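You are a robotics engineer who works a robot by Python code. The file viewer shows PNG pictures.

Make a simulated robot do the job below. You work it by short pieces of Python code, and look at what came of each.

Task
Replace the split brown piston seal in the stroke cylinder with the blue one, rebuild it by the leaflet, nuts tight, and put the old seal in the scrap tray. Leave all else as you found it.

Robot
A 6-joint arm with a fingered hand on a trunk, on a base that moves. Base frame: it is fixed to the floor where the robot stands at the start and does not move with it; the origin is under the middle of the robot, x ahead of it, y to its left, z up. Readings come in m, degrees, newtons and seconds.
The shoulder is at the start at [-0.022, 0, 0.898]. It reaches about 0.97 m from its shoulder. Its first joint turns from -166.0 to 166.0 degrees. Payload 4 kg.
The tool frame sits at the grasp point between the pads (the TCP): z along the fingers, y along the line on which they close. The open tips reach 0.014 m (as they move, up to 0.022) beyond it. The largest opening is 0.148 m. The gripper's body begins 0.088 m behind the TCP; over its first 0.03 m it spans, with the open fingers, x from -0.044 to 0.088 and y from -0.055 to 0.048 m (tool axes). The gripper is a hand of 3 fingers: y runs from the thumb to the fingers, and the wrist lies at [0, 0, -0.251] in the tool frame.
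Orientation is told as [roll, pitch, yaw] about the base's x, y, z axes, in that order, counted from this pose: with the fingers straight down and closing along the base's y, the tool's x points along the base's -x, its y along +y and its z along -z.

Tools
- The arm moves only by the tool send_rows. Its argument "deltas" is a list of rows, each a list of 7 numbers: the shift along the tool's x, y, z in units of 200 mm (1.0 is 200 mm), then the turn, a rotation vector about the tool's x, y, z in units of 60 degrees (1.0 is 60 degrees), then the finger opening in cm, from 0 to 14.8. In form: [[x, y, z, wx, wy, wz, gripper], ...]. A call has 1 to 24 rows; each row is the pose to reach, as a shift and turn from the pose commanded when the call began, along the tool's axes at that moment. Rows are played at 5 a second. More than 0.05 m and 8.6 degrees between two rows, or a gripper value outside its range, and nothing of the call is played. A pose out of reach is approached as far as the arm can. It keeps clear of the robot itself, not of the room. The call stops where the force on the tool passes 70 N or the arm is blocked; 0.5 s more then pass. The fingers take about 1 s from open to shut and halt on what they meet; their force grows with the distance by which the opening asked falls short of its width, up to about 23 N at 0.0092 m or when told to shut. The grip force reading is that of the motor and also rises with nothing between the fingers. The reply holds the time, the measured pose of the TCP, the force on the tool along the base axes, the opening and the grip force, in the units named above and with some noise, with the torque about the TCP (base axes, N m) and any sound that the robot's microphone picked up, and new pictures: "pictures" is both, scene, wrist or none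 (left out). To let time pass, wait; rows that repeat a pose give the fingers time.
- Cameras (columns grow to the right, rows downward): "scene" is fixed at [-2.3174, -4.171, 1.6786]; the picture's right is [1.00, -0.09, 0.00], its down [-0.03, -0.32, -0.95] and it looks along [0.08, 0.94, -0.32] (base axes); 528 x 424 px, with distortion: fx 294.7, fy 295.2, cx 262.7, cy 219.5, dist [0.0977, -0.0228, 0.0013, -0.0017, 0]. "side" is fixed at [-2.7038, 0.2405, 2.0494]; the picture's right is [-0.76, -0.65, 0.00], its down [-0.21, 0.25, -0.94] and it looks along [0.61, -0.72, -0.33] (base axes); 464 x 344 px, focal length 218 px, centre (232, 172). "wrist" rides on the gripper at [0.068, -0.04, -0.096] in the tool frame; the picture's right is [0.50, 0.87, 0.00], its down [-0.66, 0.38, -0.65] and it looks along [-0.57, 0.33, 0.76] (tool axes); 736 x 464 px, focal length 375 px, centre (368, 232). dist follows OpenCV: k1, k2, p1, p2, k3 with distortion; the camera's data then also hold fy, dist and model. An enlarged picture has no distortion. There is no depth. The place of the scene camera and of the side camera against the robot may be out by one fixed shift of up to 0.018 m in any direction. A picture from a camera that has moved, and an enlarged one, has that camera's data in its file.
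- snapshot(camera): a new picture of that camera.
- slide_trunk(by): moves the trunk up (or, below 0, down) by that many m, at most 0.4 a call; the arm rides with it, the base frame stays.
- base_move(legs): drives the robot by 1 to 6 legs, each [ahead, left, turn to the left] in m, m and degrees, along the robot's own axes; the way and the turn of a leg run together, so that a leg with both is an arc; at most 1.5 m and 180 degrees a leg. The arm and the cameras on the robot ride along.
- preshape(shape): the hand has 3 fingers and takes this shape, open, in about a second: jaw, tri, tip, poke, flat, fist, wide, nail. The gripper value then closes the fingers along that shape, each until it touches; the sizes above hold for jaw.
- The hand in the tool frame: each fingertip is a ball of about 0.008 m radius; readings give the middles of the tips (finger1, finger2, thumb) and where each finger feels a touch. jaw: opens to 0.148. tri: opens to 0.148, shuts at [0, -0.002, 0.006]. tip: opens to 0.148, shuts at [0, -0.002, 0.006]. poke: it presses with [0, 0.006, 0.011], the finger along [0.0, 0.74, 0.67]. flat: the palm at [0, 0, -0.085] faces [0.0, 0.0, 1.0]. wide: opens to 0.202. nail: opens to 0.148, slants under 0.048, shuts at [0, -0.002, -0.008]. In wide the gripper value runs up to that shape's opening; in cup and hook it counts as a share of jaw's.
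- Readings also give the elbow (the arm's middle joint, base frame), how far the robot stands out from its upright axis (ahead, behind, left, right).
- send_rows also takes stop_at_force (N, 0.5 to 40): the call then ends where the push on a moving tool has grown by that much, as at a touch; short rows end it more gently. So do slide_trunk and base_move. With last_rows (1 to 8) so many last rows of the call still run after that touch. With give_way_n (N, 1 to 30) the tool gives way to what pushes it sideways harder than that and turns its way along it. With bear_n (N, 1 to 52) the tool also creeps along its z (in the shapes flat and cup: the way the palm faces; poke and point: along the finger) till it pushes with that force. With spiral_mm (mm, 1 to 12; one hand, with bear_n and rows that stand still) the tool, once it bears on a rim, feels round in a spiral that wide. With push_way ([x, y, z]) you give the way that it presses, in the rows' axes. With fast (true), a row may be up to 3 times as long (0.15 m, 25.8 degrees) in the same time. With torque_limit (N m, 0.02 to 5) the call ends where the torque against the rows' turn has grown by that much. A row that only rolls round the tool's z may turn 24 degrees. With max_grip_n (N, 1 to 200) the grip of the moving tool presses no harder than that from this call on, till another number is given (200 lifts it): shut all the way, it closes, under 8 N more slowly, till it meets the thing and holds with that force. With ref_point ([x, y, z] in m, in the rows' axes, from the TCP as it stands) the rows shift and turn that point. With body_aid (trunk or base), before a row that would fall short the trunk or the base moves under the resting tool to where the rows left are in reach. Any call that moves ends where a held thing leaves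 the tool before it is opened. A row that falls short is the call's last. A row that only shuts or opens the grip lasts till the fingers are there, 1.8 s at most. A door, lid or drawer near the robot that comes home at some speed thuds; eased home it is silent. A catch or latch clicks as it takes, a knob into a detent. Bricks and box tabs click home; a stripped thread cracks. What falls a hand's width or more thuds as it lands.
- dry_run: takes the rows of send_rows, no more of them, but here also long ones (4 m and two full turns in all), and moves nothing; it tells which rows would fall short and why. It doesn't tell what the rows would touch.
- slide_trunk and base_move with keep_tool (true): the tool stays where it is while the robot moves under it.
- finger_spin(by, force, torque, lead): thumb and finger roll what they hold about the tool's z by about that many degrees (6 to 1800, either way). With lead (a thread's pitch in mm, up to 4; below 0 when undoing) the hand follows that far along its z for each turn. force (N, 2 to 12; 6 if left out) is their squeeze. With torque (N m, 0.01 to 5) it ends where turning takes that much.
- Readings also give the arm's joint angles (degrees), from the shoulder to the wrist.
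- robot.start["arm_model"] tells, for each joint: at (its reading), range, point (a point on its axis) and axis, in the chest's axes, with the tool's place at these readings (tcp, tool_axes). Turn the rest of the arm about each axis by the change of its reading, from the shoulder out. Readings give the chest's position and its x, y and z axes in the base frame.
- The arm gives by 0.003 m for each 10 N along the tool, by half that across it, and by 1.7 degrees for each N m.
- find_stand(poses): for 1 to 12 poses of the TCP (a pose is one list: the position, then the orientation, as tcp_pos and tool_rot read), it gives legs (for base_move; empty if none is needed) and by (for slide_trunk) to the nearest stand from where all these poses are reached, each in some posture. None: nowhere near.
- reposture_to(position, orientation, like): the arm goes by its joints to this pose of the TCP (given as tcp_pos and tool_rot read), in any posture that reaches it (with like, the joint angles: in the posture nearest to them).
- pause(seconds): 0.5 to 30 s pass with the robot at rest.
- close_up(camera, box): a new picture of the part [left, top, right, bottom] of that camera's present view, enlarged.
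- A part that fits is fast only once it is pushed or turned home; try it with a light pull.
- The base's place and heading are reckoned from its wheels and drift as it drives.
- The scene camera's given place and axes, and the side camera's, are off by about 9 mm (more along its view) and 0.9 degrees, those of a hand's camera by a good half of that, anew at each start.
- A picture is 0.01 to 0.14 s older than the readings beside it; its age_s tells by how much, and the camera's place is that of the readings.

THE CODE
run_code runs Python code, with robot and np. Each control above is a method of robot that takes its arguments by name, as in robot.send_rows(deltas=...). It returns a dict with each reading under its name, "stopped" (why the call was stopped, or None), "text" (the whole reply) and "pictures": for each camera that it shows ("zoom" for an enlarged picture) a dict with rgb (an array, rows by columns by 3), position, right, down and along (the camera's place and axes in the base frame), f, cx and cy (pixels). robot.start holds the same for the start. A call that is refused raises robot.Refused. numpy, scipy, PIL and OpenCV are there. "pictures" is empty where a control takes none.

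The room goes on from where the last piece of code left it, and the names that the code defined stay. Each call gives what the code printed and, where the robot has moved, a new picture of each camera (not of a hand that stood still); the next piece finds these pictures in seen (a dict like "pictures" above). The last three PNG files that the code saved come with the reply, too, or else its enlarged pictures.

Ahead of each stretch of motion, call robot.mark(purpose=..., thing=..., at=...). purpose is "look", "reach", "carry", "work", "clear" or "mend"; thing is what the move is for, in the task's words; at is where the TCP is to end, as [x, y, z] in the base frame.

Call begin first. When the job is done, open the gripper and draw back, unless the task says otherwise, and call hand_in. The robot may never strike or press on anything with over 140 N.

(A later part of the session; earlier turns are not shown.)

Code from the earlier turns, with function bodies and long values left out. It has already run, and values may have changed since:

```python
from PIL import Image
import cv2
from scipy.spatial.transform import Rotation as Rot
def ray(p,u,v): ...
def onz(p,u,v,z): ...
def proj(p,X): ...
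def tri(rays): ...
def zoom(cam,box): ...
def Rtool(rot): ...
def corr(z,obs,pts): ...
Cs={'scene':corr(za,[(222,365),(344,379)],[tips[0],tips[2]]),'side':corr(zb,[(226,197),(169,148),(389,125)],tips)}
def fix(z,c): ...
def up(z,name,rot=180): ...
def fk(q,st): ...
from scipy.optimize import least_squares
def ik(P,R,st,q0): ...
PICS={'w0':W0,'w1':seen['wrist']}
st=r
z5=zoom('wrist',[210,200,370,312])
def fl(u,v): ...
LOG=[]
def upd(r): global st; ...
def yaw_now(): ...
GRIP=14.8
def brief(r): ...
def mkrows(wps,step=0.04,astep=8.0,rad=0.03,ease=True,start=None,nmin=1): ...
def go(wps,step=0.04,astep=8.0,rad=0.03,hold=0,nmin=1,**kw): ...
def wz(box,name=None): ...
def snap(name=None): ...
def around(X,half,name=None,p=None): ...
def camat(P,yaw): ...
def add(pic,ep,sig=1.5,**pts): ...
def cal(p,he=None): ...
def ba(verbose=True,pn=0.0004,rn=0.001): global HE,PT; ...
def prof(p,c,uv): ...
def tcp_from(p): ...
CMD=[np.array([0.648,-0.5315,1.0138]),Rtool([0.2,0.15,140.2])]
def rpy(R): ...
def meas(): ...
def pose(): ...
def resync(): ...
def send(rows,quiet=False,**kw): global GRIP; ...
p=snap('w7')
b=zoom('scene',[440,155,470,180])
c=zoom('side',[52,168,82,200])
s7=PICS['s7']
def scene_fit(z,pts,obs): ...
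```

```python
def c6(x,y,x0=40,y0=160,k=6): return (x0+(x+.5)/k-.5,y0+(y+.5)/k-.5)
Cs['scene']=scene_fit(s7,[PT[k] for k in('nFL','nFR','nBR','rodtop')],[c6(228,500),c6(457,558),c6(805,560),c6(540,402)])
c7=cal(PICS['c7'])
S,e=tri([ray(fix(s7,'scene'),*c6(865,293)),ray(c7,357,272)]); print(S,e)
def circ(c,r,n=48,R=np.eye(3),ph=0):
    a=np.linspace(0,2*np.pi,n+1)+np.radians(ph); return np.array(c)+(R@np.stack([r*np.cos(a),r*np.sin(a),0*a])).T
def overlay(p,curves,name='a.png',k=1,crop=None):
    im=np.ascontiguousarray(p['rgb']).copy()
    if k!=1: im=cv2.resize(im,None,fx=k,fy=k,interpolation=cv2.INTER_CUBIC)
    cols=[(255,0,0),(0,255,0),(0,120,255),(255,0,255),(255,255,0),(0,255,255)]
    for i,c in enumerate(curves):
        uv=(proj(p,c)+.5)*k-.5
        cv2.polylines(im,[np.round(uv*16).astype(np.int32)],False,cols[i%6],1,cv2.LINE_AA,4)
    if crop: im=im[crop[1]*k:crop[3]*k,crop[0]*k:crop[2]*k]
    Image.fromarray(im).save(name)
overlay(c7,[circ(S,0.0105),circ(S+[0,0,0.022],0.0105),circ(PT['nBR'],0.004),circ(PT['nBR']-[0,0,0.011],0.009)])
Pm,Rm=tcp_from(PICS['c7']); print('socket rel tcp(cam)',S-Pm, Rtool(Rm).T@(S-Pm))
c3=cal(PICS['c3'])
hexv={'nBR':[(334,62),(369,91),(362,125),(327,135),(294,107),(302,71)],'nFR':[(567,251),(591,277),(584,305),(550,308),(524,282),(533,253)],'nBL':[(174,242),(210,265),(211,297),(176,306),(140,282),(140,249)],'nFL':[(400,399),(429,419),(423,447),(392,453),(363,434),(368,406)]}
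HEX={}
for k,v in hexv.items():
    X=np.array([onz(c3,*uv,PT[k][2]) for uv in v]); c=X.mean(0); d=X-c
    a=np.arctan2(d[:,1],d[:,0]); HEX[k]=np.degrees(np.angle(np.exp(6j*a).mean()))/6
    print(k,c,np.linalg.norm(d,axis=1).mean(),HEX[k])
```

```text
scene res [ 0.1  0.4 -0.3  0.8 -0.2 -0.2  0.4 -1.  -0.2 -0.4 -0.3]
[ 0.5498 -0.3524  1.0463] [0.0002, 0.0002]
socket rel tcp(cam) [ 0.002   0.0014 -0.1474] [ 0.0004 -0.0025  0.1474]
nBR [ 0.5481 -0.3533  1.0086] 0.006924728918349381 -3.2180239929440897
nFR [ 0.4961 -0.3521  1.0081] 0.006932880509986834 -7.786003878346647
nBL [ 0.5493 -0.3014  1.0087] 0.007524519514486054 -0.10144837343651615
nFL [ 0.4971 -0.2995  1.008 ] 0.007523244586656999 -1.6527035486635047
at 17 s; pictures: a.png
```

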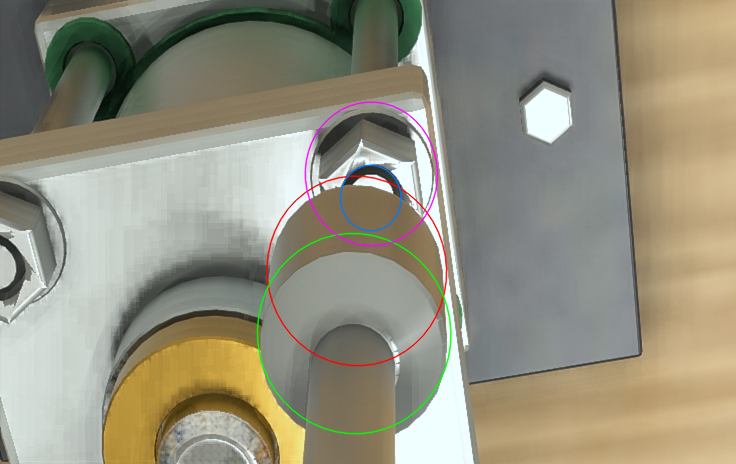

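```python
S,e=tri([ray(fix(s7,'scene'),*c6(865,293)),ray(c7,357,278)]); print(S,e)
SOCK=CMD[1].T@(S-CMD[0]); print(SOCK)
NUT={k:PT[k].copy() for k in('nFL','nFR','nBL','nBR')}
def tcp_for(X,yaw,off): return np.array(X)-Rtool([0,0,yaw])@off
robot.mark(purpose='work',thing='back right nut',at=list(tcp_for(NUT['nBR']-[0,0,0.009],140,SOCK)))
r=go([(tcp_for(NUT['nBR']+[0,0,0.006],140,SOCK),140)],step=0.015)
r=go([(tcp_for(NUT['nBR']-[0,0,0.012],140,SOCK),140)],step=0.003,stop_at_force=4)
p=snap('w8'); a=around(PT['nBR']+[0,0,0.005],62,'c8',cal(p)); b=zoom('scene',[440,160,460,176])
```

```text
[ 0.5495 -0.3525  1.0464] [0.0001, 0.0001]
[ 0.0004 -0.0015  0.1486]
time_s=18.5 tcp_pos=[0.549, -0.3534, 1.1624] tool_rot=[-0.1, -0.1, 139.7] wrist_force=[-0.6, -0.5, -1.7] wrist_torque=[0.02, 0.04, 0.0] width=0.0274 finger_force=19.3 joint angles=[10.9, 1.3, 0.0, 94.4, 1.8, 75.7, 119.2]
   >> touch: [[0.0109, 0.0082, 0.0051], [-0.0127, 0.0069, 0.005], [0.0001, -0.0179, 0.0045]] | joints allow a turn about the tool's z of: [50.0, -290.0]
   cmd [ 0.5467 -0.3543  1.1632] [  0.   0. 140.] meas-cmd mm [ 2.3  0.9 -0.8]
time_s=19.9 tcp_pos=[0.5469, -0.3515, 1.1571] tool_rot=[0.0, 0.0, 139.7] wrist_force=[-0.1, 0.2, 0.2] wrist_torque=[0.01, 0.0, -0.02] width=0.0265 finger_force=18.3 joint angles=[10.9, 1.3, 0.0, 95.3, 1.8, 74.8, 119.2]
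   >> touch: [[0.0116, 0.0085, 0.0076], [-0.0115, 0.0076, 0.0081], [-0.0005, -0.0165, 0.004]] | joints allow a turn about the tool's z of: [50.0, -290.0] | stopped in row 5: the force on the tool changed by as much as was asked; the commanded pose now lies on the row's line, as far along as the tool got
   STOPPED stopped in row 5: the force on the tool changed by as much as was asked; the commanded pose now lies on the row's line, as far along as the tool got
   cmd [ 0.5469 -0.3515  1.1571] [  0.    0.  139.7] meas-cmd mm [0. 0. 0.]
at 20 s; pictures: scene, wrist, side, 073_zoom.png, 074_zoom.png
```

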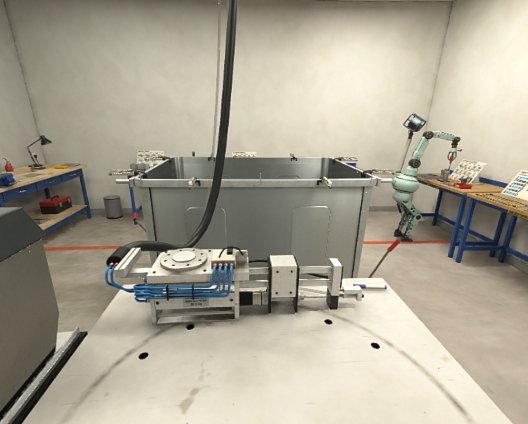

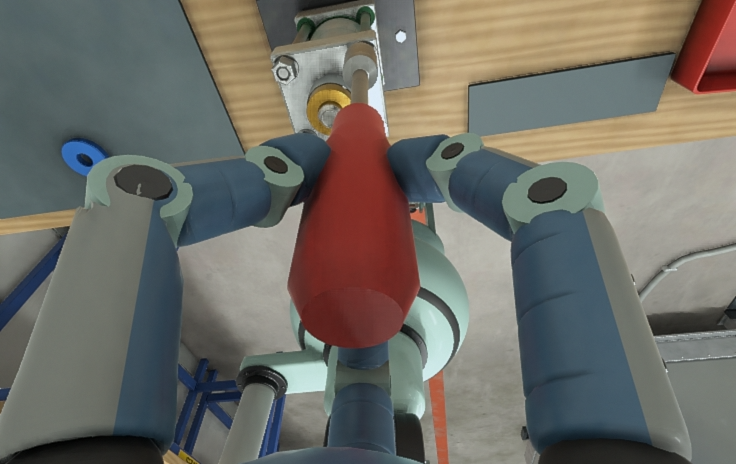

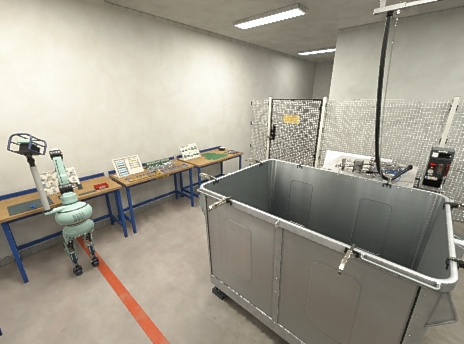

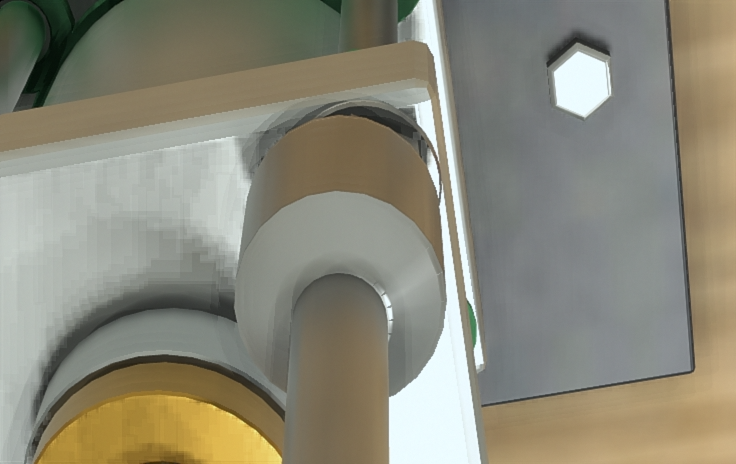

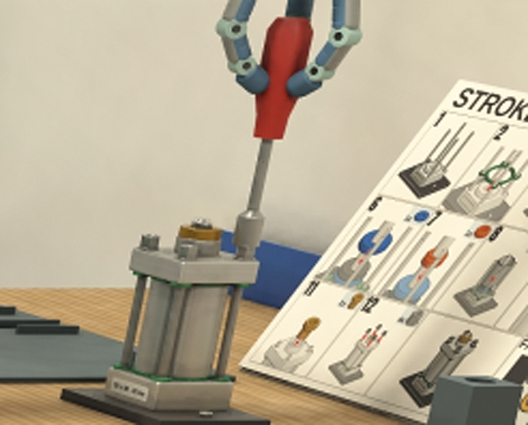

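```python
CMD[0]=np.array([0.5467,-0.3543,1.157]); CMD[1]=Rtool([0,0,140])
def fitcirc(p,uvs,z,r=None):
    X=np.array([onz(p,*uv,z) for uv in uvs])[:,:2]
    def f(x): return np.linalg.norm(X-x[:2],axis=1)-(x[2] if r is None else r)
    x0=np.r_[X.mean(0),0.01] if r is None else X.mean(0)
    if r is not None:
        A=np.c_[2*X,np.ones(len(X))]; sol=np.linalg.lstsq(A,(X**2).sum(1),rcond=None)[0]; x0=sol[:2]
    else:
        A=np.c_[2*X,np.ones(len(X))]; sol=np.linalg.lstsq(A,(X**2).sum(1),rcond=None)[0]; x0=np.r_[sol[:2],np.sqrt(sol[2]+sol[:2]@sol[:2])]
    o=least_squares(f,x0); return o.x,float(np.abs(o.fun).max())
c8=cal(PICS['c8']); e7=cal(PICS['e7'])
print('flange in c7',[fitcirc(c7,[(311,178),(330,127),(372,111),(412,125),(433,175),(423,213)],z) for z in(0.997,0.999)])
print('flange in c8',[fitcirc(c8,[(256,160),(285,120),(345,99),(400,113),(432,148),(441,190)],z) for z in(0.997,0.999)])
print('socket c8',fitcirc(c8,[(249,180),(275,141),(310,120),(345,115),(390,126),(425,160),(439,200)],1.0086))
print('bolt',onz(c8,580,83,PT['boltR'][2]),PT['boltR'])
```

```text
flange in c7 [(array([ 0.5475, -0.3535,  0.0083]), 0.00014552104319131946), (array([ 0.548 , -0.3536,  0.0083]), 0.00014452604163148544)]
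flange in c8 [(array([ 0.5465, -0.3508,  0.0105]), 0.00021028839995511535), (array([ 0.5471, -0.3509,  0.0104]), 0.00020864047790870345)]
socket c8 (array([ 0.548 , -0.3508,  0.0103]), 0.00011983104209585711)
bolt [ 0.5213 -0.381   0.8704] [ 0.5218 -0.3818  0.8704]
at 20 s; pictures: none, as the robot has not moved
```

```python
print([fitcirc(c8,[(345,99),(375,102),(400,113),(432,148),(441,190)],z,0.0083) for z in(0.997,0.999)])
Image.fromarray(c8['rgb'][60:260,220:480]).resize((1040,800),Image.BICUBIC).save('a.png')
```

```text
[(array([ 0.5481, -0.3528]), 0.00027946617069651153), (array([ 0.5486, -0.3529]), 0.0002591307165775488)]
at 20 s; pictures: a.png
```

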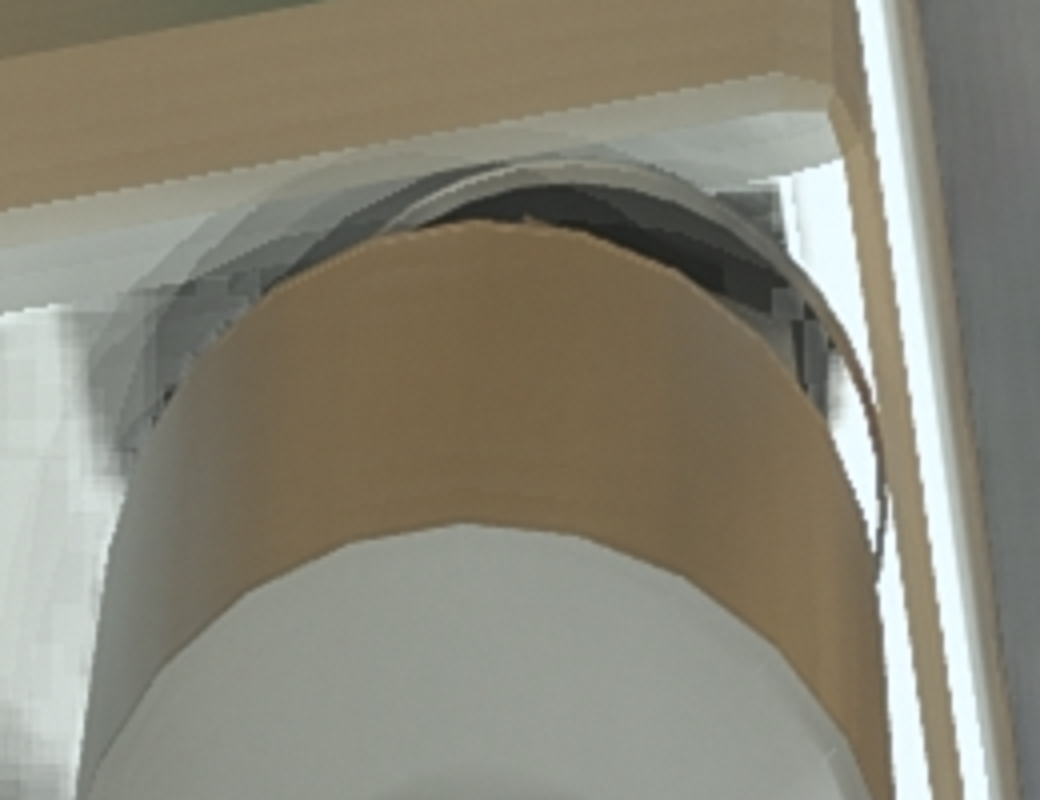

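```python
def full(z,u,v):
    return np.array([368+(u-z['cx'])*374.8/z['f'],232+(v-z['cy'])*374.8/z['f']])
print(full(PICS['c7'],261,346),full(PICS['c7'],446,346),full(PICS['c7'],353,252))
print(full(PICS['c8'],236,295),full(PICS['c8'],446,295),full(PICS['c8'],339,191))
print(tcp_from(PICS['c7']),tcp_from(PICS['c8']))
a=wz([265,10,425,140],'e8')
```

```text
[343.65    73.6678] [378.8434  73.6678] [361.1516  55.7858]
[342.7595  72.6038] [378.1434  72.6038] [360.1144  55.0804]
(array([ 0.5479, -0.3538,  1.1937]), array([  0.0613,   0.0719, 139.716 ])) (array([ 0.5469, -0.3534,  1.1567]), array([  0.0471,  -0.1984, 139.8848]))
at 20 s; pictures: 076_zoom.png
```

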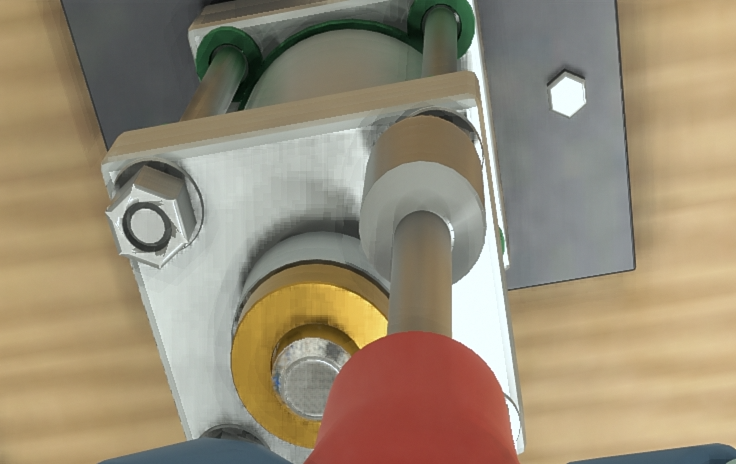

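```python
def send(rows,quiet=False,**kw):
    global GRIP
    r=upd(robot.send_rows(deltas=rows,**kw)); GRIP=rows[-1][6]
    P0,R0=pose(); A=np.array(rows,float); ref=np.array(kw.get('ref_point',[0,0,0]),float)
    def at(l):
        Rl=Rot.from_rotvec(l[3:6]*np.radians(60)).as_matrix()
        return P0+R0@(l[:3]*0.2+ref-Rl@ref),R0@Rl
    Pm,Rm=meas()
    if r.get('stopped'):
        B=np.vstack([np.zeros(7),A]); best=None
        for i in range(len(A)):
            for t in np.linspace(0,1,21):
                P,R=at(B[i]*(1-t)+B[i+1]*t); d=P-Pm
                if 'bear_n' in kw: d[2]=0
                c=np.linalg.norm(d)+0.2*Rot.from_matrix(R.T@Rm).magnitude()
                if best is None or c<best[0]: best=(c,P,R)
        CMD[0],CMD[1]=best[1],best[2]
    else: CMD[0],CMD[1]=at(A[-1])
    if 'bear_n' in kw: CMD[0][2]=Pm[2]-0.0003*max(0,r['wrist_force'][2]+1.5)
    if 'spiral_mm' in kw or 'give_way_n' in kw: CMD[0]=Pm.copy()
    LOG[-1]['cmd']=(CMD[0].copy(),rpy(CMD[1]))
    if not quiet:
        brief(r); print('   cmd',CMD[0],rpy(CMD[1]).round(2),'meas-cmd mm',((Pm-CMD[0])*1000).round(1))
    return r
def row(d=(0,0,0),turn=0,g=None):
    """d in base axes (m), turn = ccw degrees seen from above"""
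    R=CMD[1]
    return [float(x) for x in list(R.T@np.array(d,float)/0.2)+list(R.T@np.array([0,0,turn/60.]))+[GRIP if g is None else g]]
d=[0.0003,-0.0021,0]
r=send([row(d)]*6,bear_n=3)
p=snap(); a=around(PT['nBR']+[0,0,0.005],62,'c9',cal(p))
```

```text
time_s=21.3 tcp_pos=[0.5481, -0.3562, 1.1565] tool_rot=[-0.1, 0.0, 139.7] wrist_force=[-0.5, -0.1, 3.0] wrist_torque=[-0.02, 0.01, 0.01] width=0.0257 finger_force=14.8 joint angles=[11.2, 1.4, 0.0, 95.1, 1.9, 74.9, 118.9]
   >> mean force: [-0.11, 0.35, 1.89] | touch: [[0.0112, 0.0091, 0.0062], [-0.0118, 0.0069, 0.007], [-0.0006, -0.0156, 0.0043]] | joints allow a turn about the tool's z of: [50.0, -290.0]
   cmd [ 0.547  -0.3564  1.1552] [  0.   0. 140.] meas-cmd mm [1.1 0.2 1.3]
at 21 s; pictures: scene, wrist, side, 079_zoom.png
```

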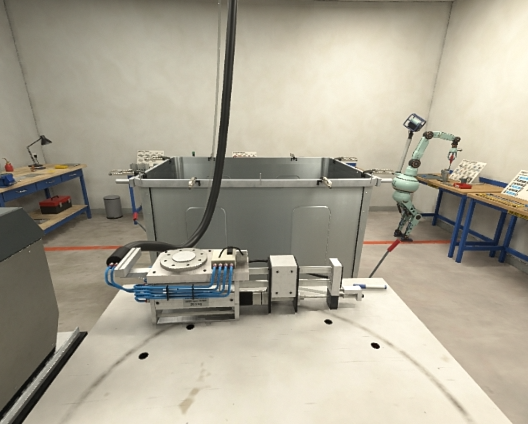

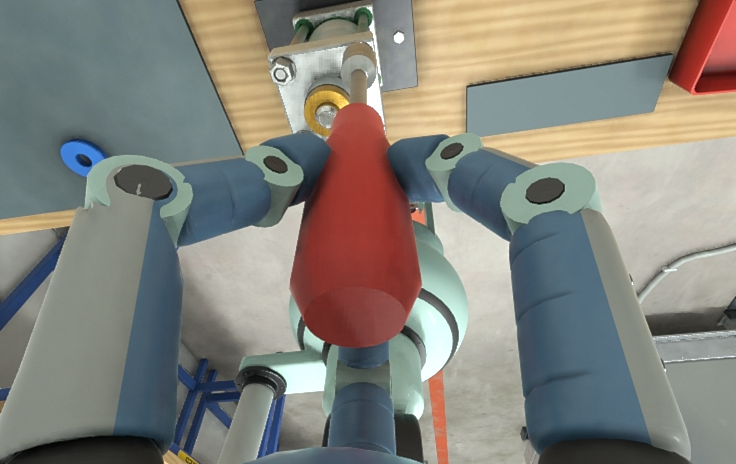

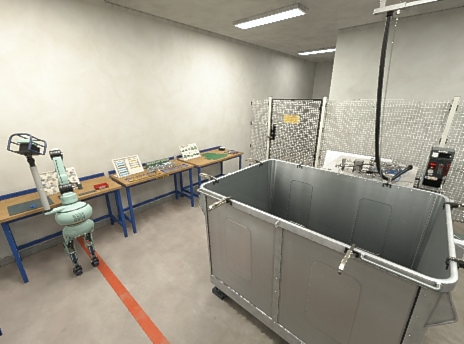

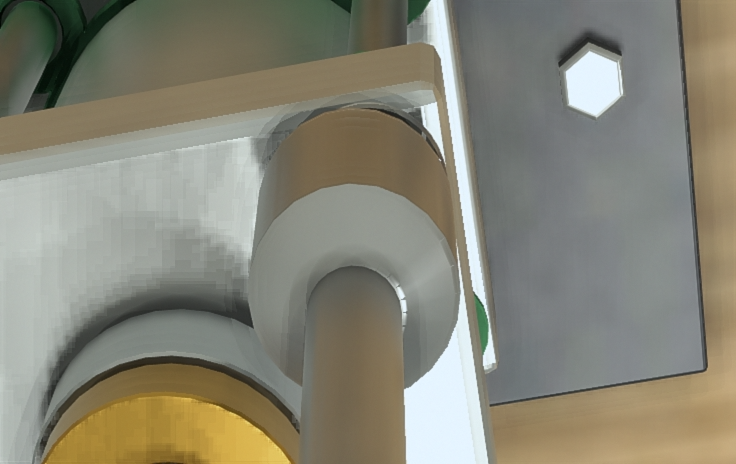

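```python
GRIP=1.0
ref=[0.0004,-0.002,0.0]
r=send([row(turn=3*(i+1)) for i in range(22)],bear_n=4,torque_limit=0.12,ref_point=ref)
p=snap(); a=around(PT['nBR']+[0,0,0.005],62,'c9',cal(p)); b=zoom('scene',[440,160,460,176])
```

```text
time_s=26.2 tcp_pos=[0.5494, -0.3569, 1.1575] tool_rot=[-0.1, -0.1, -154.2] wrist_force=[-0.6, -1.9, 2.8] wrist_torque=[-0.03, 0.01, -0.03] width=0.0253 finger_force=23.1 joint angles=[11.3, 1.8, 0.0, 94.6, 1.8, 75.1, 52.7]
   >> touch: [[0.0116, 0.0095, 0.0084], [-0.0114, 0.0076, 0.0093], [0.0003, -0.0153, 0.0038]] | joints allow a turn about the tool's z of: [120.0, -220.0]
   cmd [ 0.5491 -0.3571  1.1562] [   0.    0. -154.] meas-cmd mm [0.3 0.2 1.3]
at 26 s; pictures: scene, wrist, side, 083_zoom.png, 084_zoom.png
```

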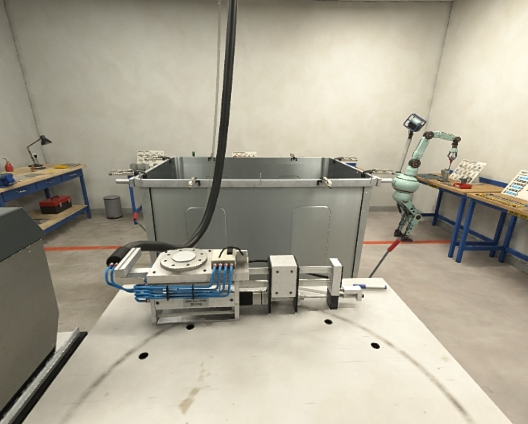

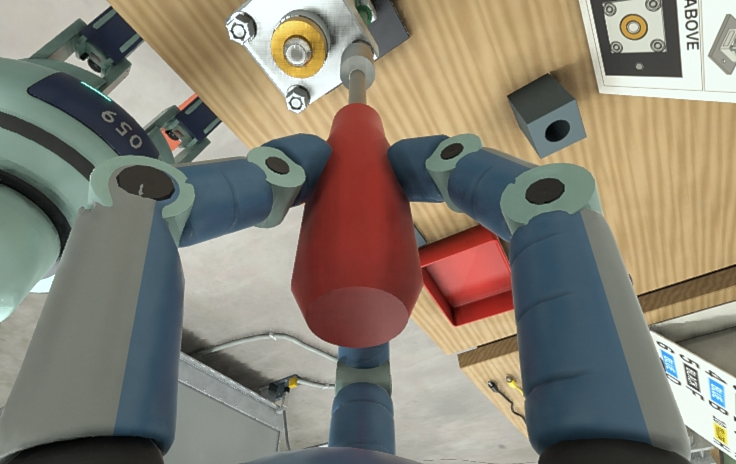

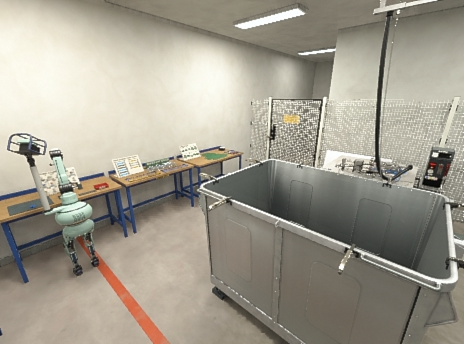

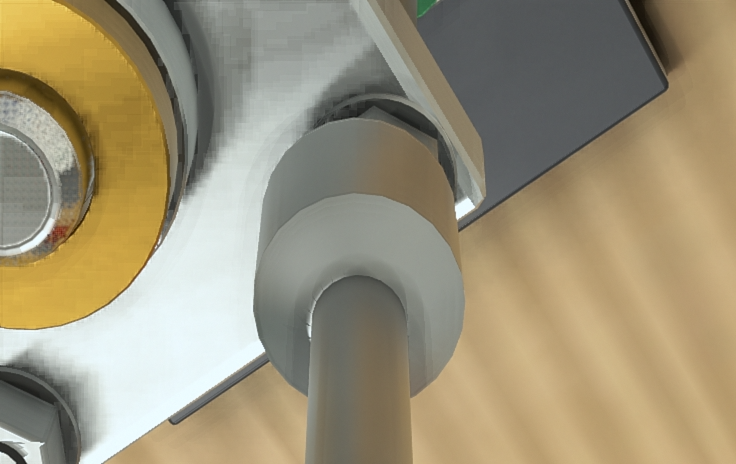

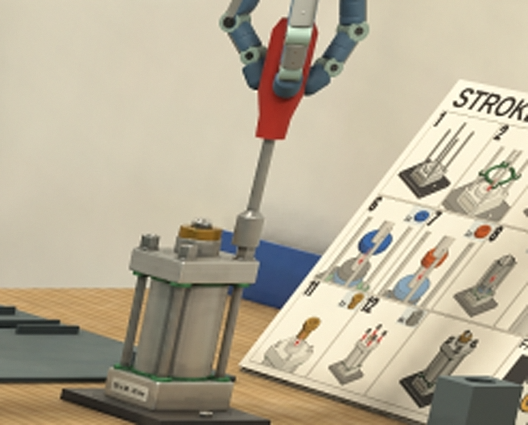

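```python
a=wz([215,0,415,126],'e9'); b=wz([480,50,640,170],'f9')
Image.fromarray(PICS['c9']['rgb'][60:260,230:490]).resize((1040,800),Image.BICUBIC).save('a.png')
Image.fromarray(a['rgb']).save('b.png');Image.fromarray(b['rgb']).save('c.png')
```

```text
at 26 s; pictures: a.png, b.png, c.png
```

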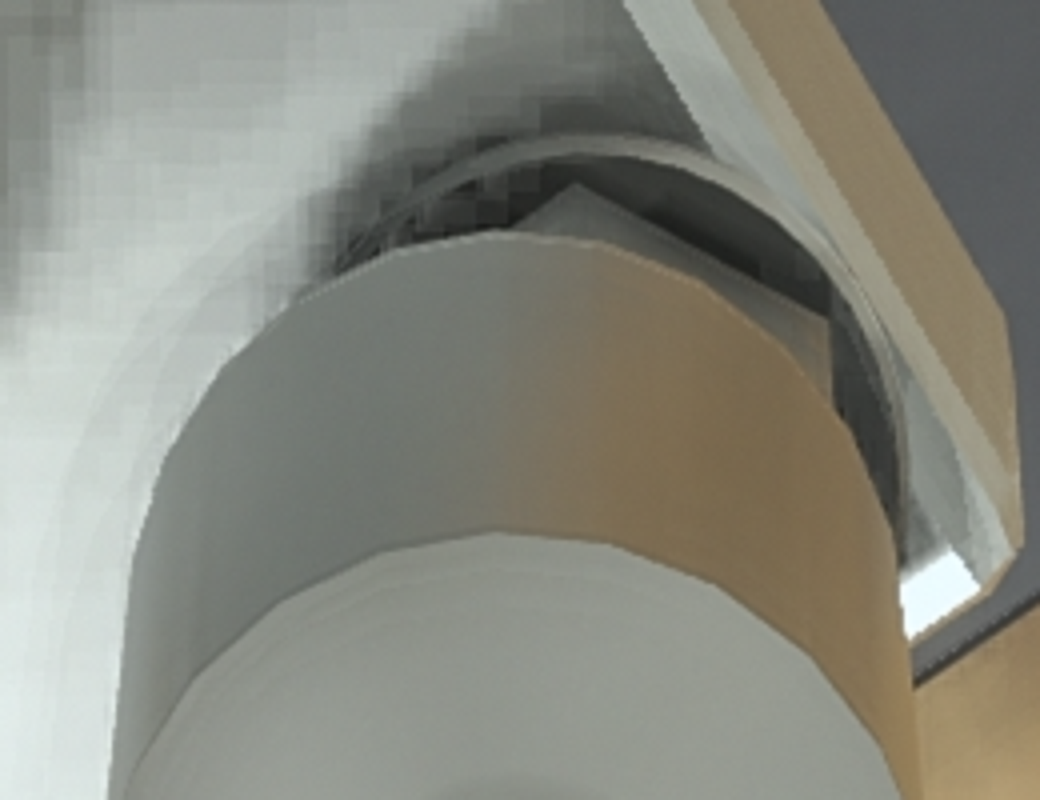

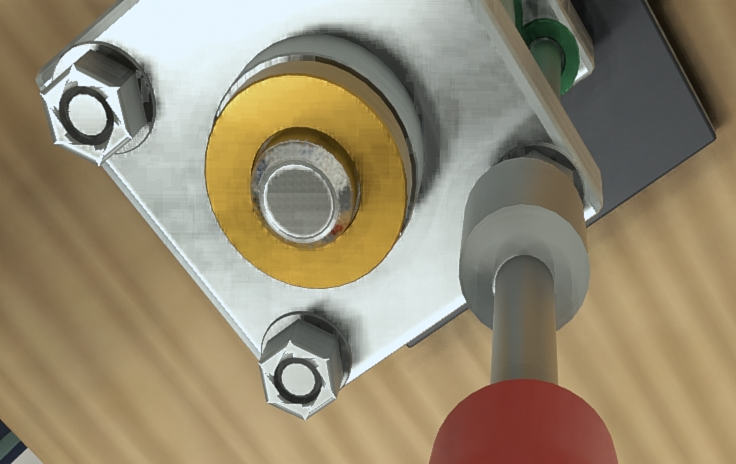

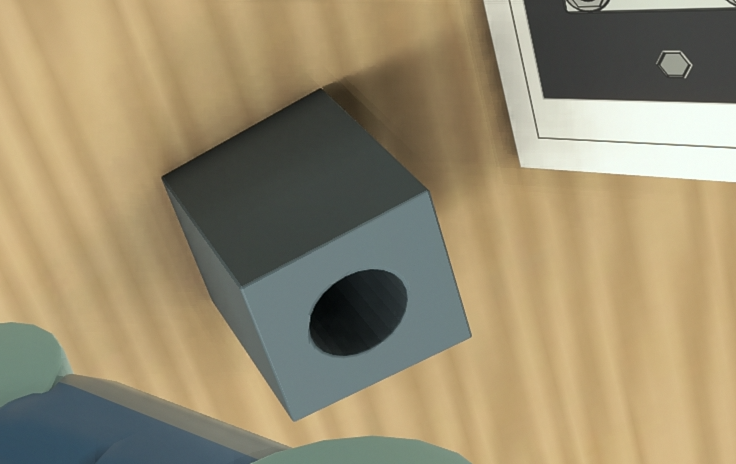

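```python
add(PICS['e9'],1,1.5,nFL=(86,115),nFR=(298,379.5),rodtop=(298.5,201),plBR=(715,138),plFR=(411,347))
add(PICS['f9'],1,1.5,stFL=(243,288),stBL=(428,190),stBR=(471,337),stFR=(296,421),hole=(358,312))
add(PICS['e8'],1,1.5,nBL=(146,226),boltR=(568,96),plFR=(635,269))
ba(pn=0.0007,rn=0.0015)
c9=cal(PICS['c9'])
def k4(pts,x0=230,y0=60,k=4): return [c6(x,y,x0,y0,k) for x,y in pts]
zN=np.mean([PT[k][2] for k in('nFL','nFR','nBL','nBR')]); print(zN)
fl_=fitcirc(c9,k4([(345,255),(420,187),(500,147),(590,133),(690,150),(790,210),(860,300),(900,420),(908,500)]),zN-0.011)
so=fitcirc(c9,k4([(135,548),(165,462),(222,368),(302,297),(400,247),(500,230),(602,243),(700,280),(790,350),(850,430),(892,530)]),zN)
print(fl_,so, onz(c9,*k4([(578,184)])[0],zN-0.010),onz(c9,*k4([(828,320)])[0],zN-0.010))
Pc,Rc=tcp_from(PICS['c9']); print(Pc,Rc,Rtool(Rc).T@(np.r_[so[0][:2],zN]-Pc))
```

```text
HE [ 0.0033  0.0042  0.0038 -0.0057 -0.0045  0.0023] sd [0.0009 0.0027 0.003  0.0017 0.0022 0.0023] shift [-0.0001 -0.0004 -0.0028] rms 0.4770080514161442
blue [ 0.4587 -0.0046  0.8711] [0.0016 0.002  0.0043]
boltR [ 0.5218 -0.3815  0.8699] [0.0006 0.0006 0.0041]
drvtop [ 0.6486 -0.5294  1.0552] [0.001  0.0009 0.004 ]
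hole [ 0.6483 -0.5291  0.9261] [0.0009 0.001  0.0041]
matFR [ 0.386  -0.1837  0.8609] [0.0011 0.0011 0.0042]
nBL [ 0.5494 -0.3013  1.0081] [0.0007 0.0008 0.004 ]
nBR [ 0.5479 -0.353   1.0082] [0.0007 0.0007 0.004 ]
nFL [ 0.4971 -0.2999  1.0075] [0.0007 0.0007 0.004 ]
nFR [ 0.496  -0.3519  1.0078] [0.0006 0.0006 0.004 ]
plBL [ 0.5734 -0.2588  0.8654] [0.001  0.0013 0.0044]
plBR [ 0.5708 -0.3969  0.8657] [0.0007 0.0007 0.0041]
plFL [ 0.4754 -0.2559  0.8631] [0.0026 0.0018 0.005 ]
plFR [ 0.4715 -0.3949  0.8643] [0.0006 0.0006 0.0041]
ring [ 0.6363 -0.1402  0.8766] [0.0042 0.0029 0.0052]
rodtop [ 0.5226 -0.3266  1.0272] [0.0006 0.0007 0.004 ]
stBL [ 0.6703 -0.508   0.9255] [0.0009 0.0009 0.004 ]
stBR [ 0.6692 -0.5514  0.9258] [0.0009 0.001  0.0041]
stFL [ 0.6275 -0.5078  0.9246] [0.0009 0.001  0.0041]
stFR [ 0.6264 -0.5504  0.9259] [0.0009 0.0009 0.004 ]
stripBL [ 0.4584 -0.4452  0.8589] [0.0009 0.0007 0.0043]
stripFL [ 0.4003 -0.4441  0.8597] [0.001  0.0007 0.0043]
stripFR [ 0.3968 -0.6427  0.8611] [0.0014 0.001  0.0042]
view corr [0.0005 0.0004 0.0004 0.0008 0.0011 0.0006]
1.0078841633890177
(array([ 0.5486, -0.3531,  0.0085]), 6.852700264419614e-05) (array([ 0.5464, -0.3532,  0.0102]), 3.468057860659367e-05) [ 0.5526 -0.3468  0.9979] [ 0.5562 -0.3533  0.9979]
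[ 0.5504 -0.3562  1.1578] [   0.0147   -0.0937 -154.0507] [-0.002  -0.0045  0.1499]
at 26 s; pictures: none, as the robot has not moved
```

```python
r=send([row([0,0,0.0028]),row([0.0022,0.0001,0.0028]),row([0.0022,0.0001,0.0028])])
p=snap(); a=wz([300,0,424,78],'c10'); 
Image.fromarray(a['rgb'][140:400,220:480]).resize((1040,1040),Image.BICUBIC).save('a.png')
```

```text
time_s=27.2 tcp_pos=[0.5522, -0.3559, 1.1588] tool_rot=[0.0, -0.1, -154.3] wrist_force=[0.6, -0.3, -0.9] wrist_torque=[-0.01, 0.0, 0.02] width=0.0252 finger_force=23.0 joint angles=[11.1, 2.1, 0.0, 93.9, 1.7, 75.4, 52.9]
   >> touch: [[0.011, 0.0094, 0.0082], [-0.0121, 0.0078, 0.0084], [0.0004, -0.0159, 0.0042]] | joints allow a turn about the tool's z of: [120.0, -220.0]
   cmd [ 0.5513 -0.357   1.159 ] [   0.    0. -154.] meas-cmd mm [ 0.9  1.1 -0.2]
at 27 s; pictures: scene, wrist, side, a.png
```

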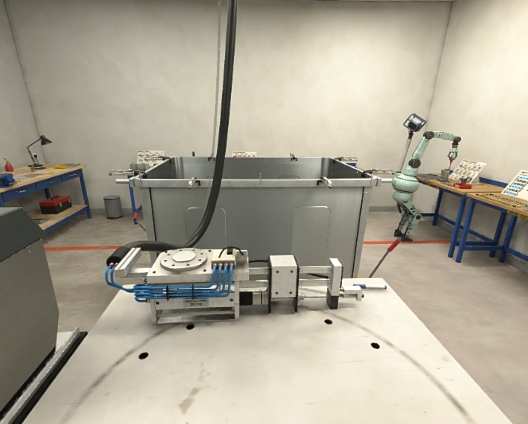

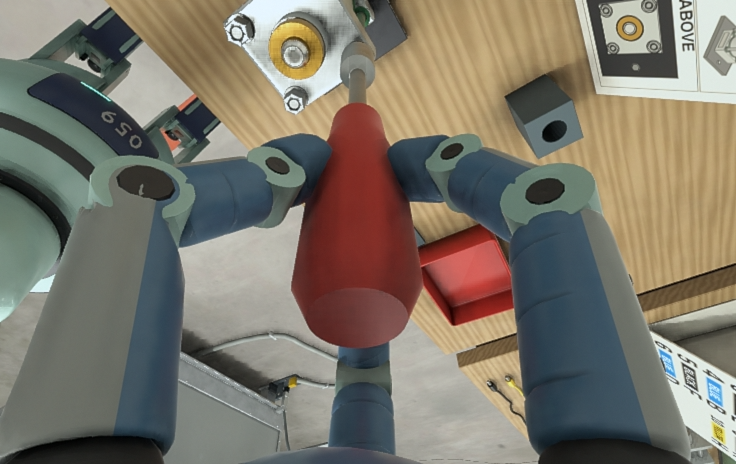

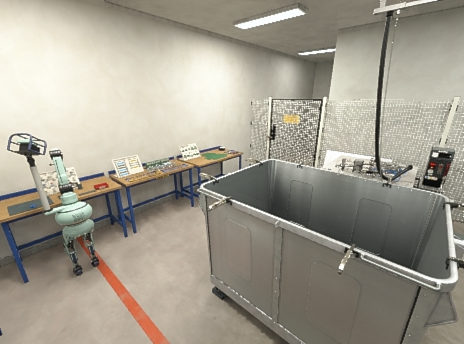

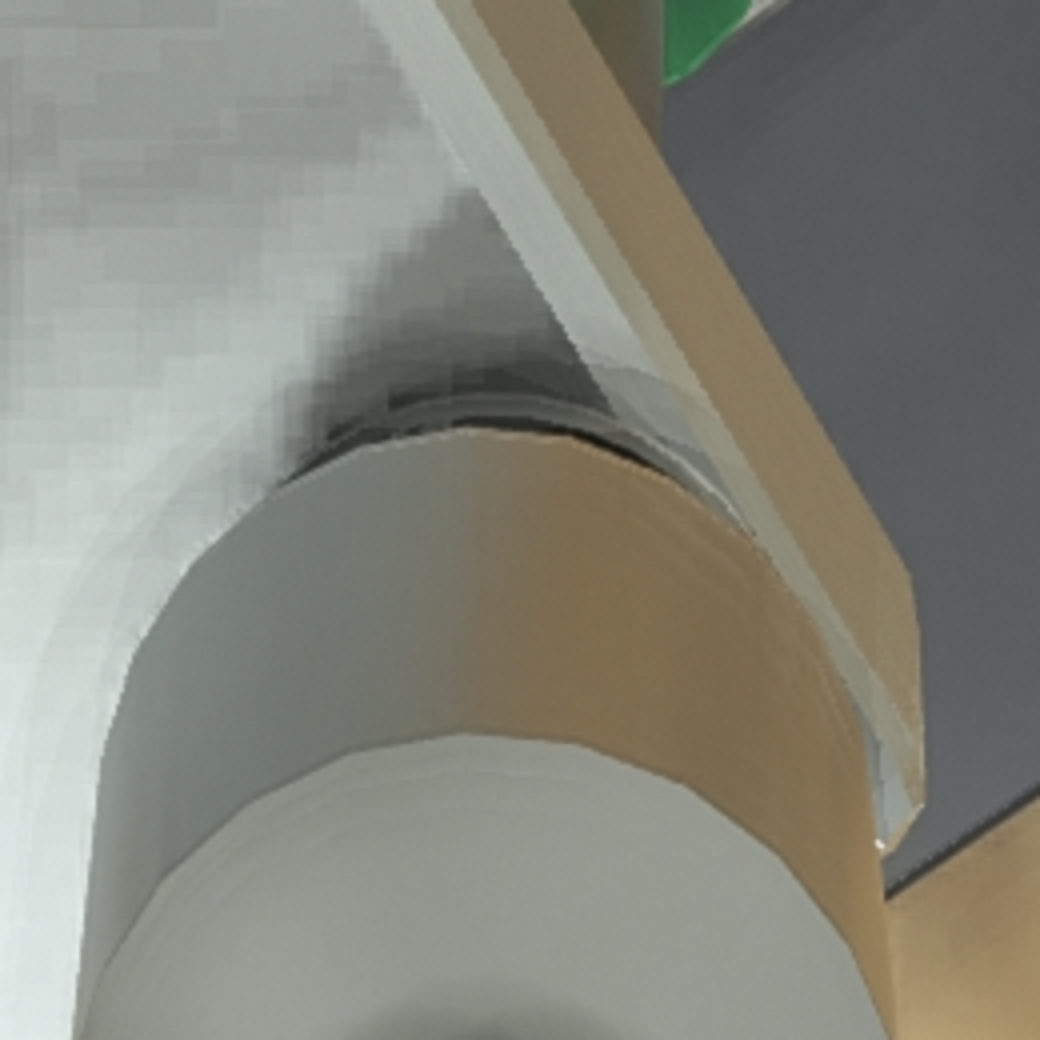

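```python
ref=[-0.002,-0.0045,0.0]
r=send([row()]*2+[row(turn=-3*(i+1)) for i in range(22)],bear_n=3,torque_limit=0.12,ref_point=ref)
p=snap(); a=wz([300,0,424,78],'c10'); b=zoom('scene',[440,160,460,176])
```

```text
time_s=28.8 tcp_pos=[0.5519, -0.3576, 1.1564] tool_rot=[0.4, -0.1, -159.7] wrist_force=[-0.3, -1.0, 0.9] wrist_torque=[-0.07, -0.03, 0.1] width=0.0244 finger_force=22.7 joint angles=[11.0, 2.1, 0.0, 94.3, 1.3, 74.9, 58.6]
   >> touch: [[0.0107, 0.0091, 0.0081], [-0.0127, 0.0062, 0.0089], [0.0004, -0.0164, 0.0047]] | joints allow a turn about the tool's z of: [110.0, -230.0] | stopped in row 6: the torque grew by the amount asked; the commanded pose is now the measured one
   STOPPED stopped in row 6: the torque grew by the amount asked; the commanded pose is now the measured one
   cmd [ 0.551  -0.3574  1.1557] [   0.     0.  -159.7] meas-cmd mm [ 0.9 -0.2  0.7]
at 29 s; pictures: scene, wrist, side, 094_zoom.png, 095_zoom.png
```

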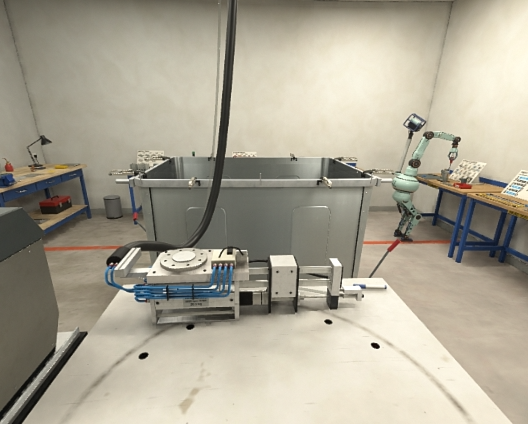

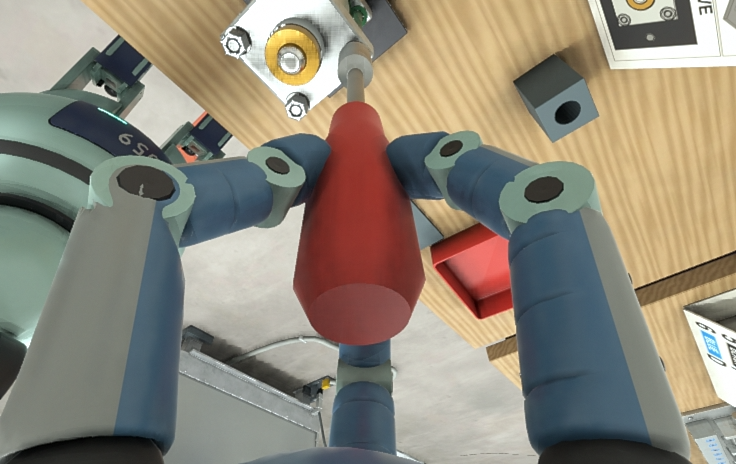

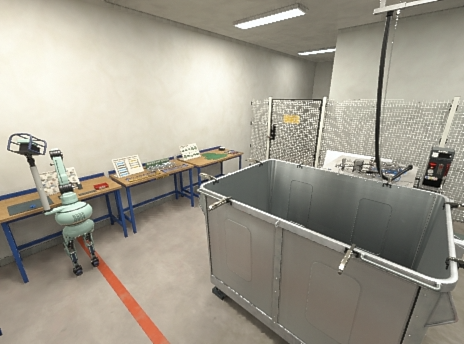

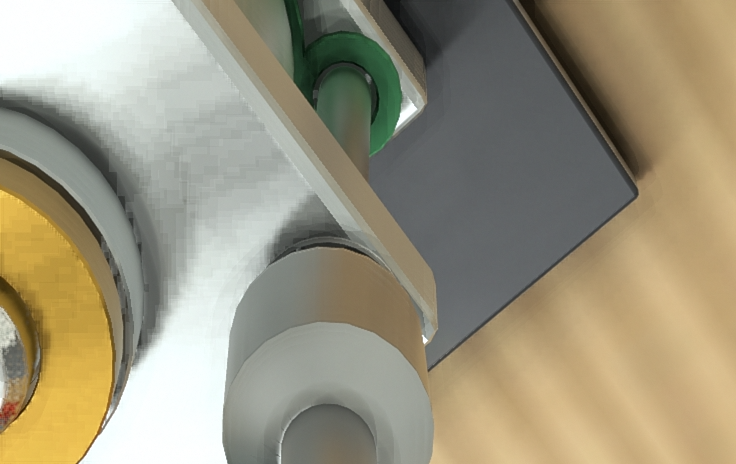

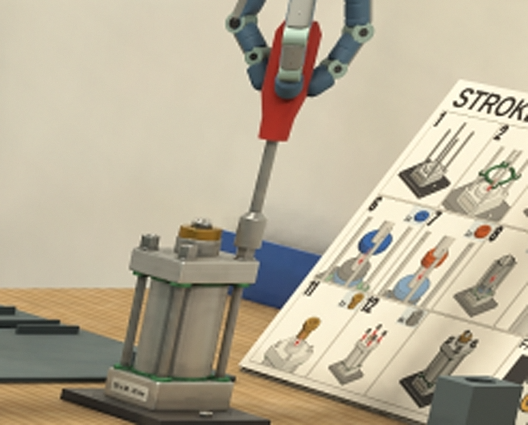

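```python
ref=[-0.003,-0.005,0.0]
r=send([row(turn=1.5),row(turn=3)]+[row(turn=3.5)]*8,bear_n=4,ref_point=ref)
p=snap(); a=wz([300,0,424,78],'c10'); b=zoom('scene',[440,160,460,176])
```

```text
time_s=30.9 tcp_pos=[0.5516, -0.3576, 1.1564] tool_rot=[0.5, -0.1, -156.3] wrist_force=[0.4, -0.8, 3.2] wrist_torque=[-0.11, -0.01, 0.02] width=0.0243 finger_force=23.0 joint angles=[11.0, 2.0, 0.0, 94.4, 1.3, 74.8, 55.3]
   >> mean force: [0.02, -0.91, 2.54] | touch: [[0.011, 0.0074, 0.0085], [-0.0124, 0.0075, 0.0086], [-0.0002, -0.017, 0.003]] | joints allow a turn about the tool's z of: [110.0, -220.0]
   cmd [ 0.5512 -0.3571  1.155 ] [   0.     0.  -156.2] meas-cmd mm [ 0.4 -0.5  1.4]
at 31 s; pictures: scene, wrist, side, 099_zoom.png, 100_zoom.png
```

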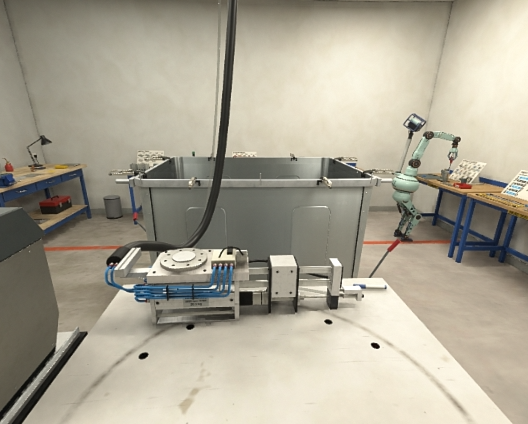

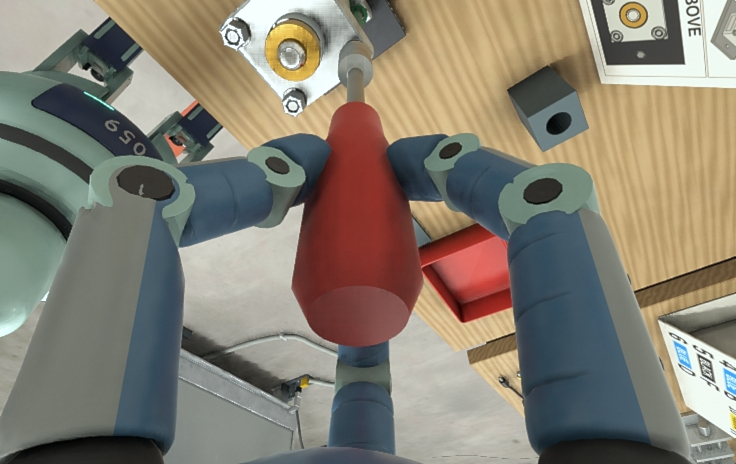

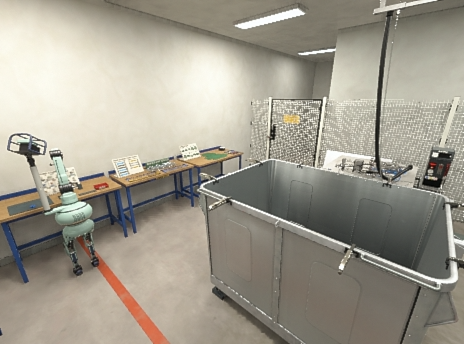

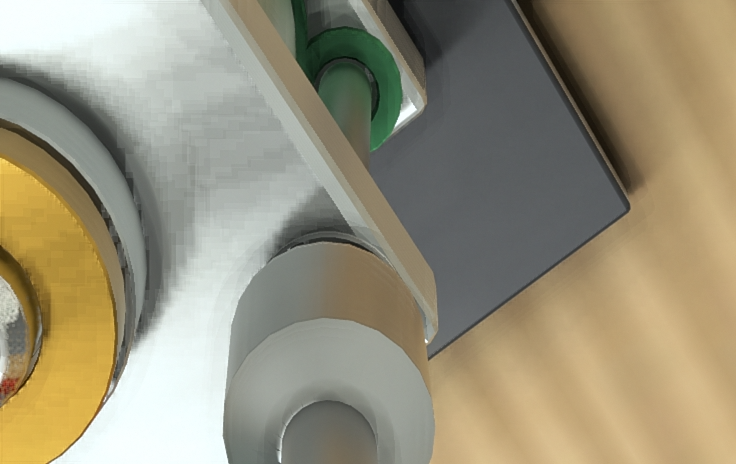

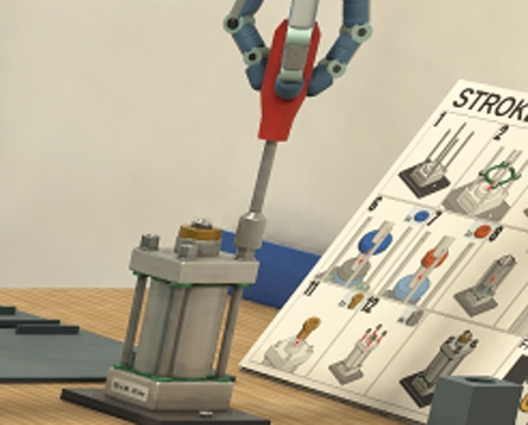

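```python
CMD[1]=Rtool([0.35,-0.1,-156.2])
def rowR(d=(0,0,0),rv=(0,0,0),g=None):
    R=CMD[1]
    return [float(x) for x in list(R.T@np.array(d,float)/0.2)+list(R.T@np.array(rv,float)/60.)+[GRIP if g is None else g]]
ref=[-0.003,-0.005,0.0]
rows=[rowR(rv=(-0.35,0.1,1.5*i)) for i in range(0,10)]; rows+=[rows[-1]]*3
r=send(rows,bear_n=4,ref_point=ref)
p=snap(); a=wz([300,0,424,78],'c10'); b=zoom('scene',[440,160,460,176])
```

```text
time_s=33.7 tcp_pos=[0.5523, -0.356, 1.1514] tool_rot=[0.6, -0.7, -142.9] wrist_force=[0.5, -1.3, 2.2] wrist_torque=[-0.18, 0.02, -0.24] width=0.024 finger_force=23.0 joint angles=[10.4, 2.3, 0.0, 94.8, 0.6, 74.2, 42.6]
   >> mean force: [-0.09, -0.86, 2.46] | touch: [[0.0113, 0.0065, 0.0085], [-0.0121, 0.0091, 0.0101], [-0.0001, -0.0164, 0.0044]] | joints allow a turn about the tool's z of: [130.0, -210.0]
   cmd [ 0.5518 -0.3559  1.1503] [   0.6    -0.36 -142.7 ] meas-cmd mm [ 0.5 -0.1  1.1]
at 34 s; pictures: scene, wrist, side, 104_zoom.png, 105_zoom.png
```

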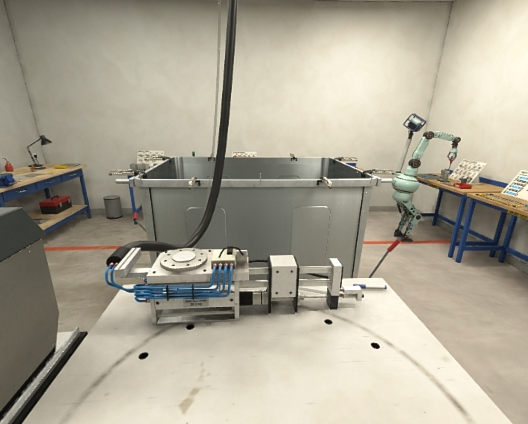

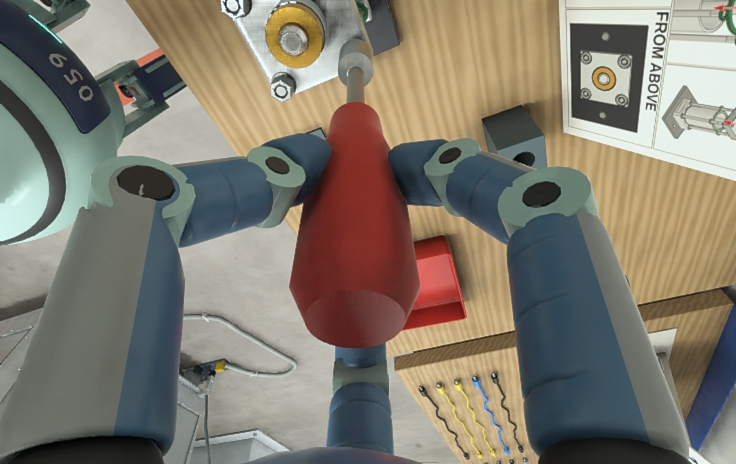

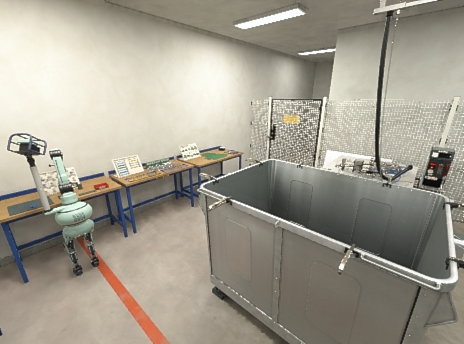

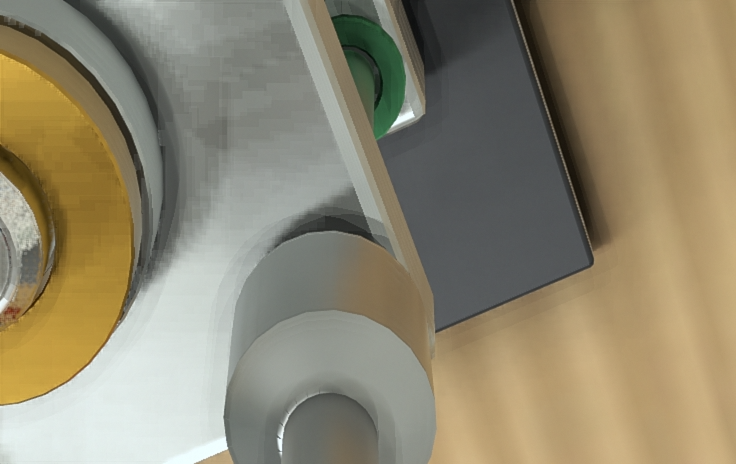

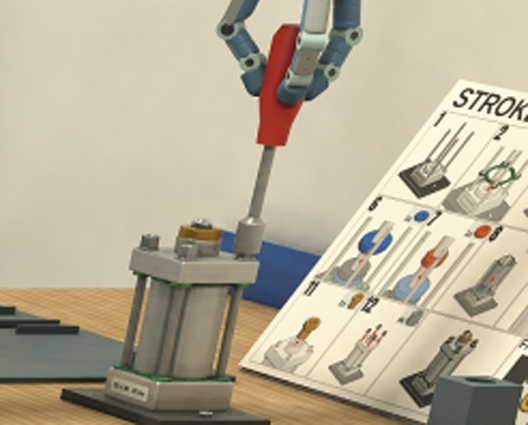

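```python
def tilt(R): 
    z=R[:,2]; return np.degrees(np.cross([0,0,-1.],z))[:2]   # rotation about base x,y away from straight down
print(tilt(CMD[1]),tilt(meas()[1]))
ref=[-0.002,-0.004,0.0]
r=send([row(d=[0,-0.0003*min(i+1,4),0],turn=4*(i+1)) for i in range(4)]+[row(d=[0,-0.0012,0],turn=16)]*2,bear_n=5,ref_point=ref)
print(tilt(CMD[1]),tilt(meas()[1]))
```

```text
[-0.6975 -0.0745] [-0.9008  0.1963]
time_s=35.1 tcp_pos=[0.5532, -0.3557, 1.1508] tool_rot=[0.8, -0.4, -126.9] wrist_force=[0.4, -0.3, 5.4] wrist_torque=[-0.05, -0.07, -0.18] width=0.024 finger_force=22.7 joint angles=[10.5, 2.2, 0.0, 95.0, 0.9, 73.7, 26.4]
   >> mean force: [0.37, -0.1, 3.46] | touch: [[0.0115, 0.006, 0.0091], [-0.0104, 0.0091, 0.009], [-0.0002, -0.0168, 0.0038]] | joints allow a turn about the tool's z of: [140.0, -190.0]
   cmd [ 0.5522 -0.3559  1.1487] [   0.6    -0.36 -126.7 ] meas-cmd mm [1.  0.2 2.1]
[-0.6499 -0.2639] [-0.8002 -0.3996]
at 35 s; pictures: scene, wrist, side
```

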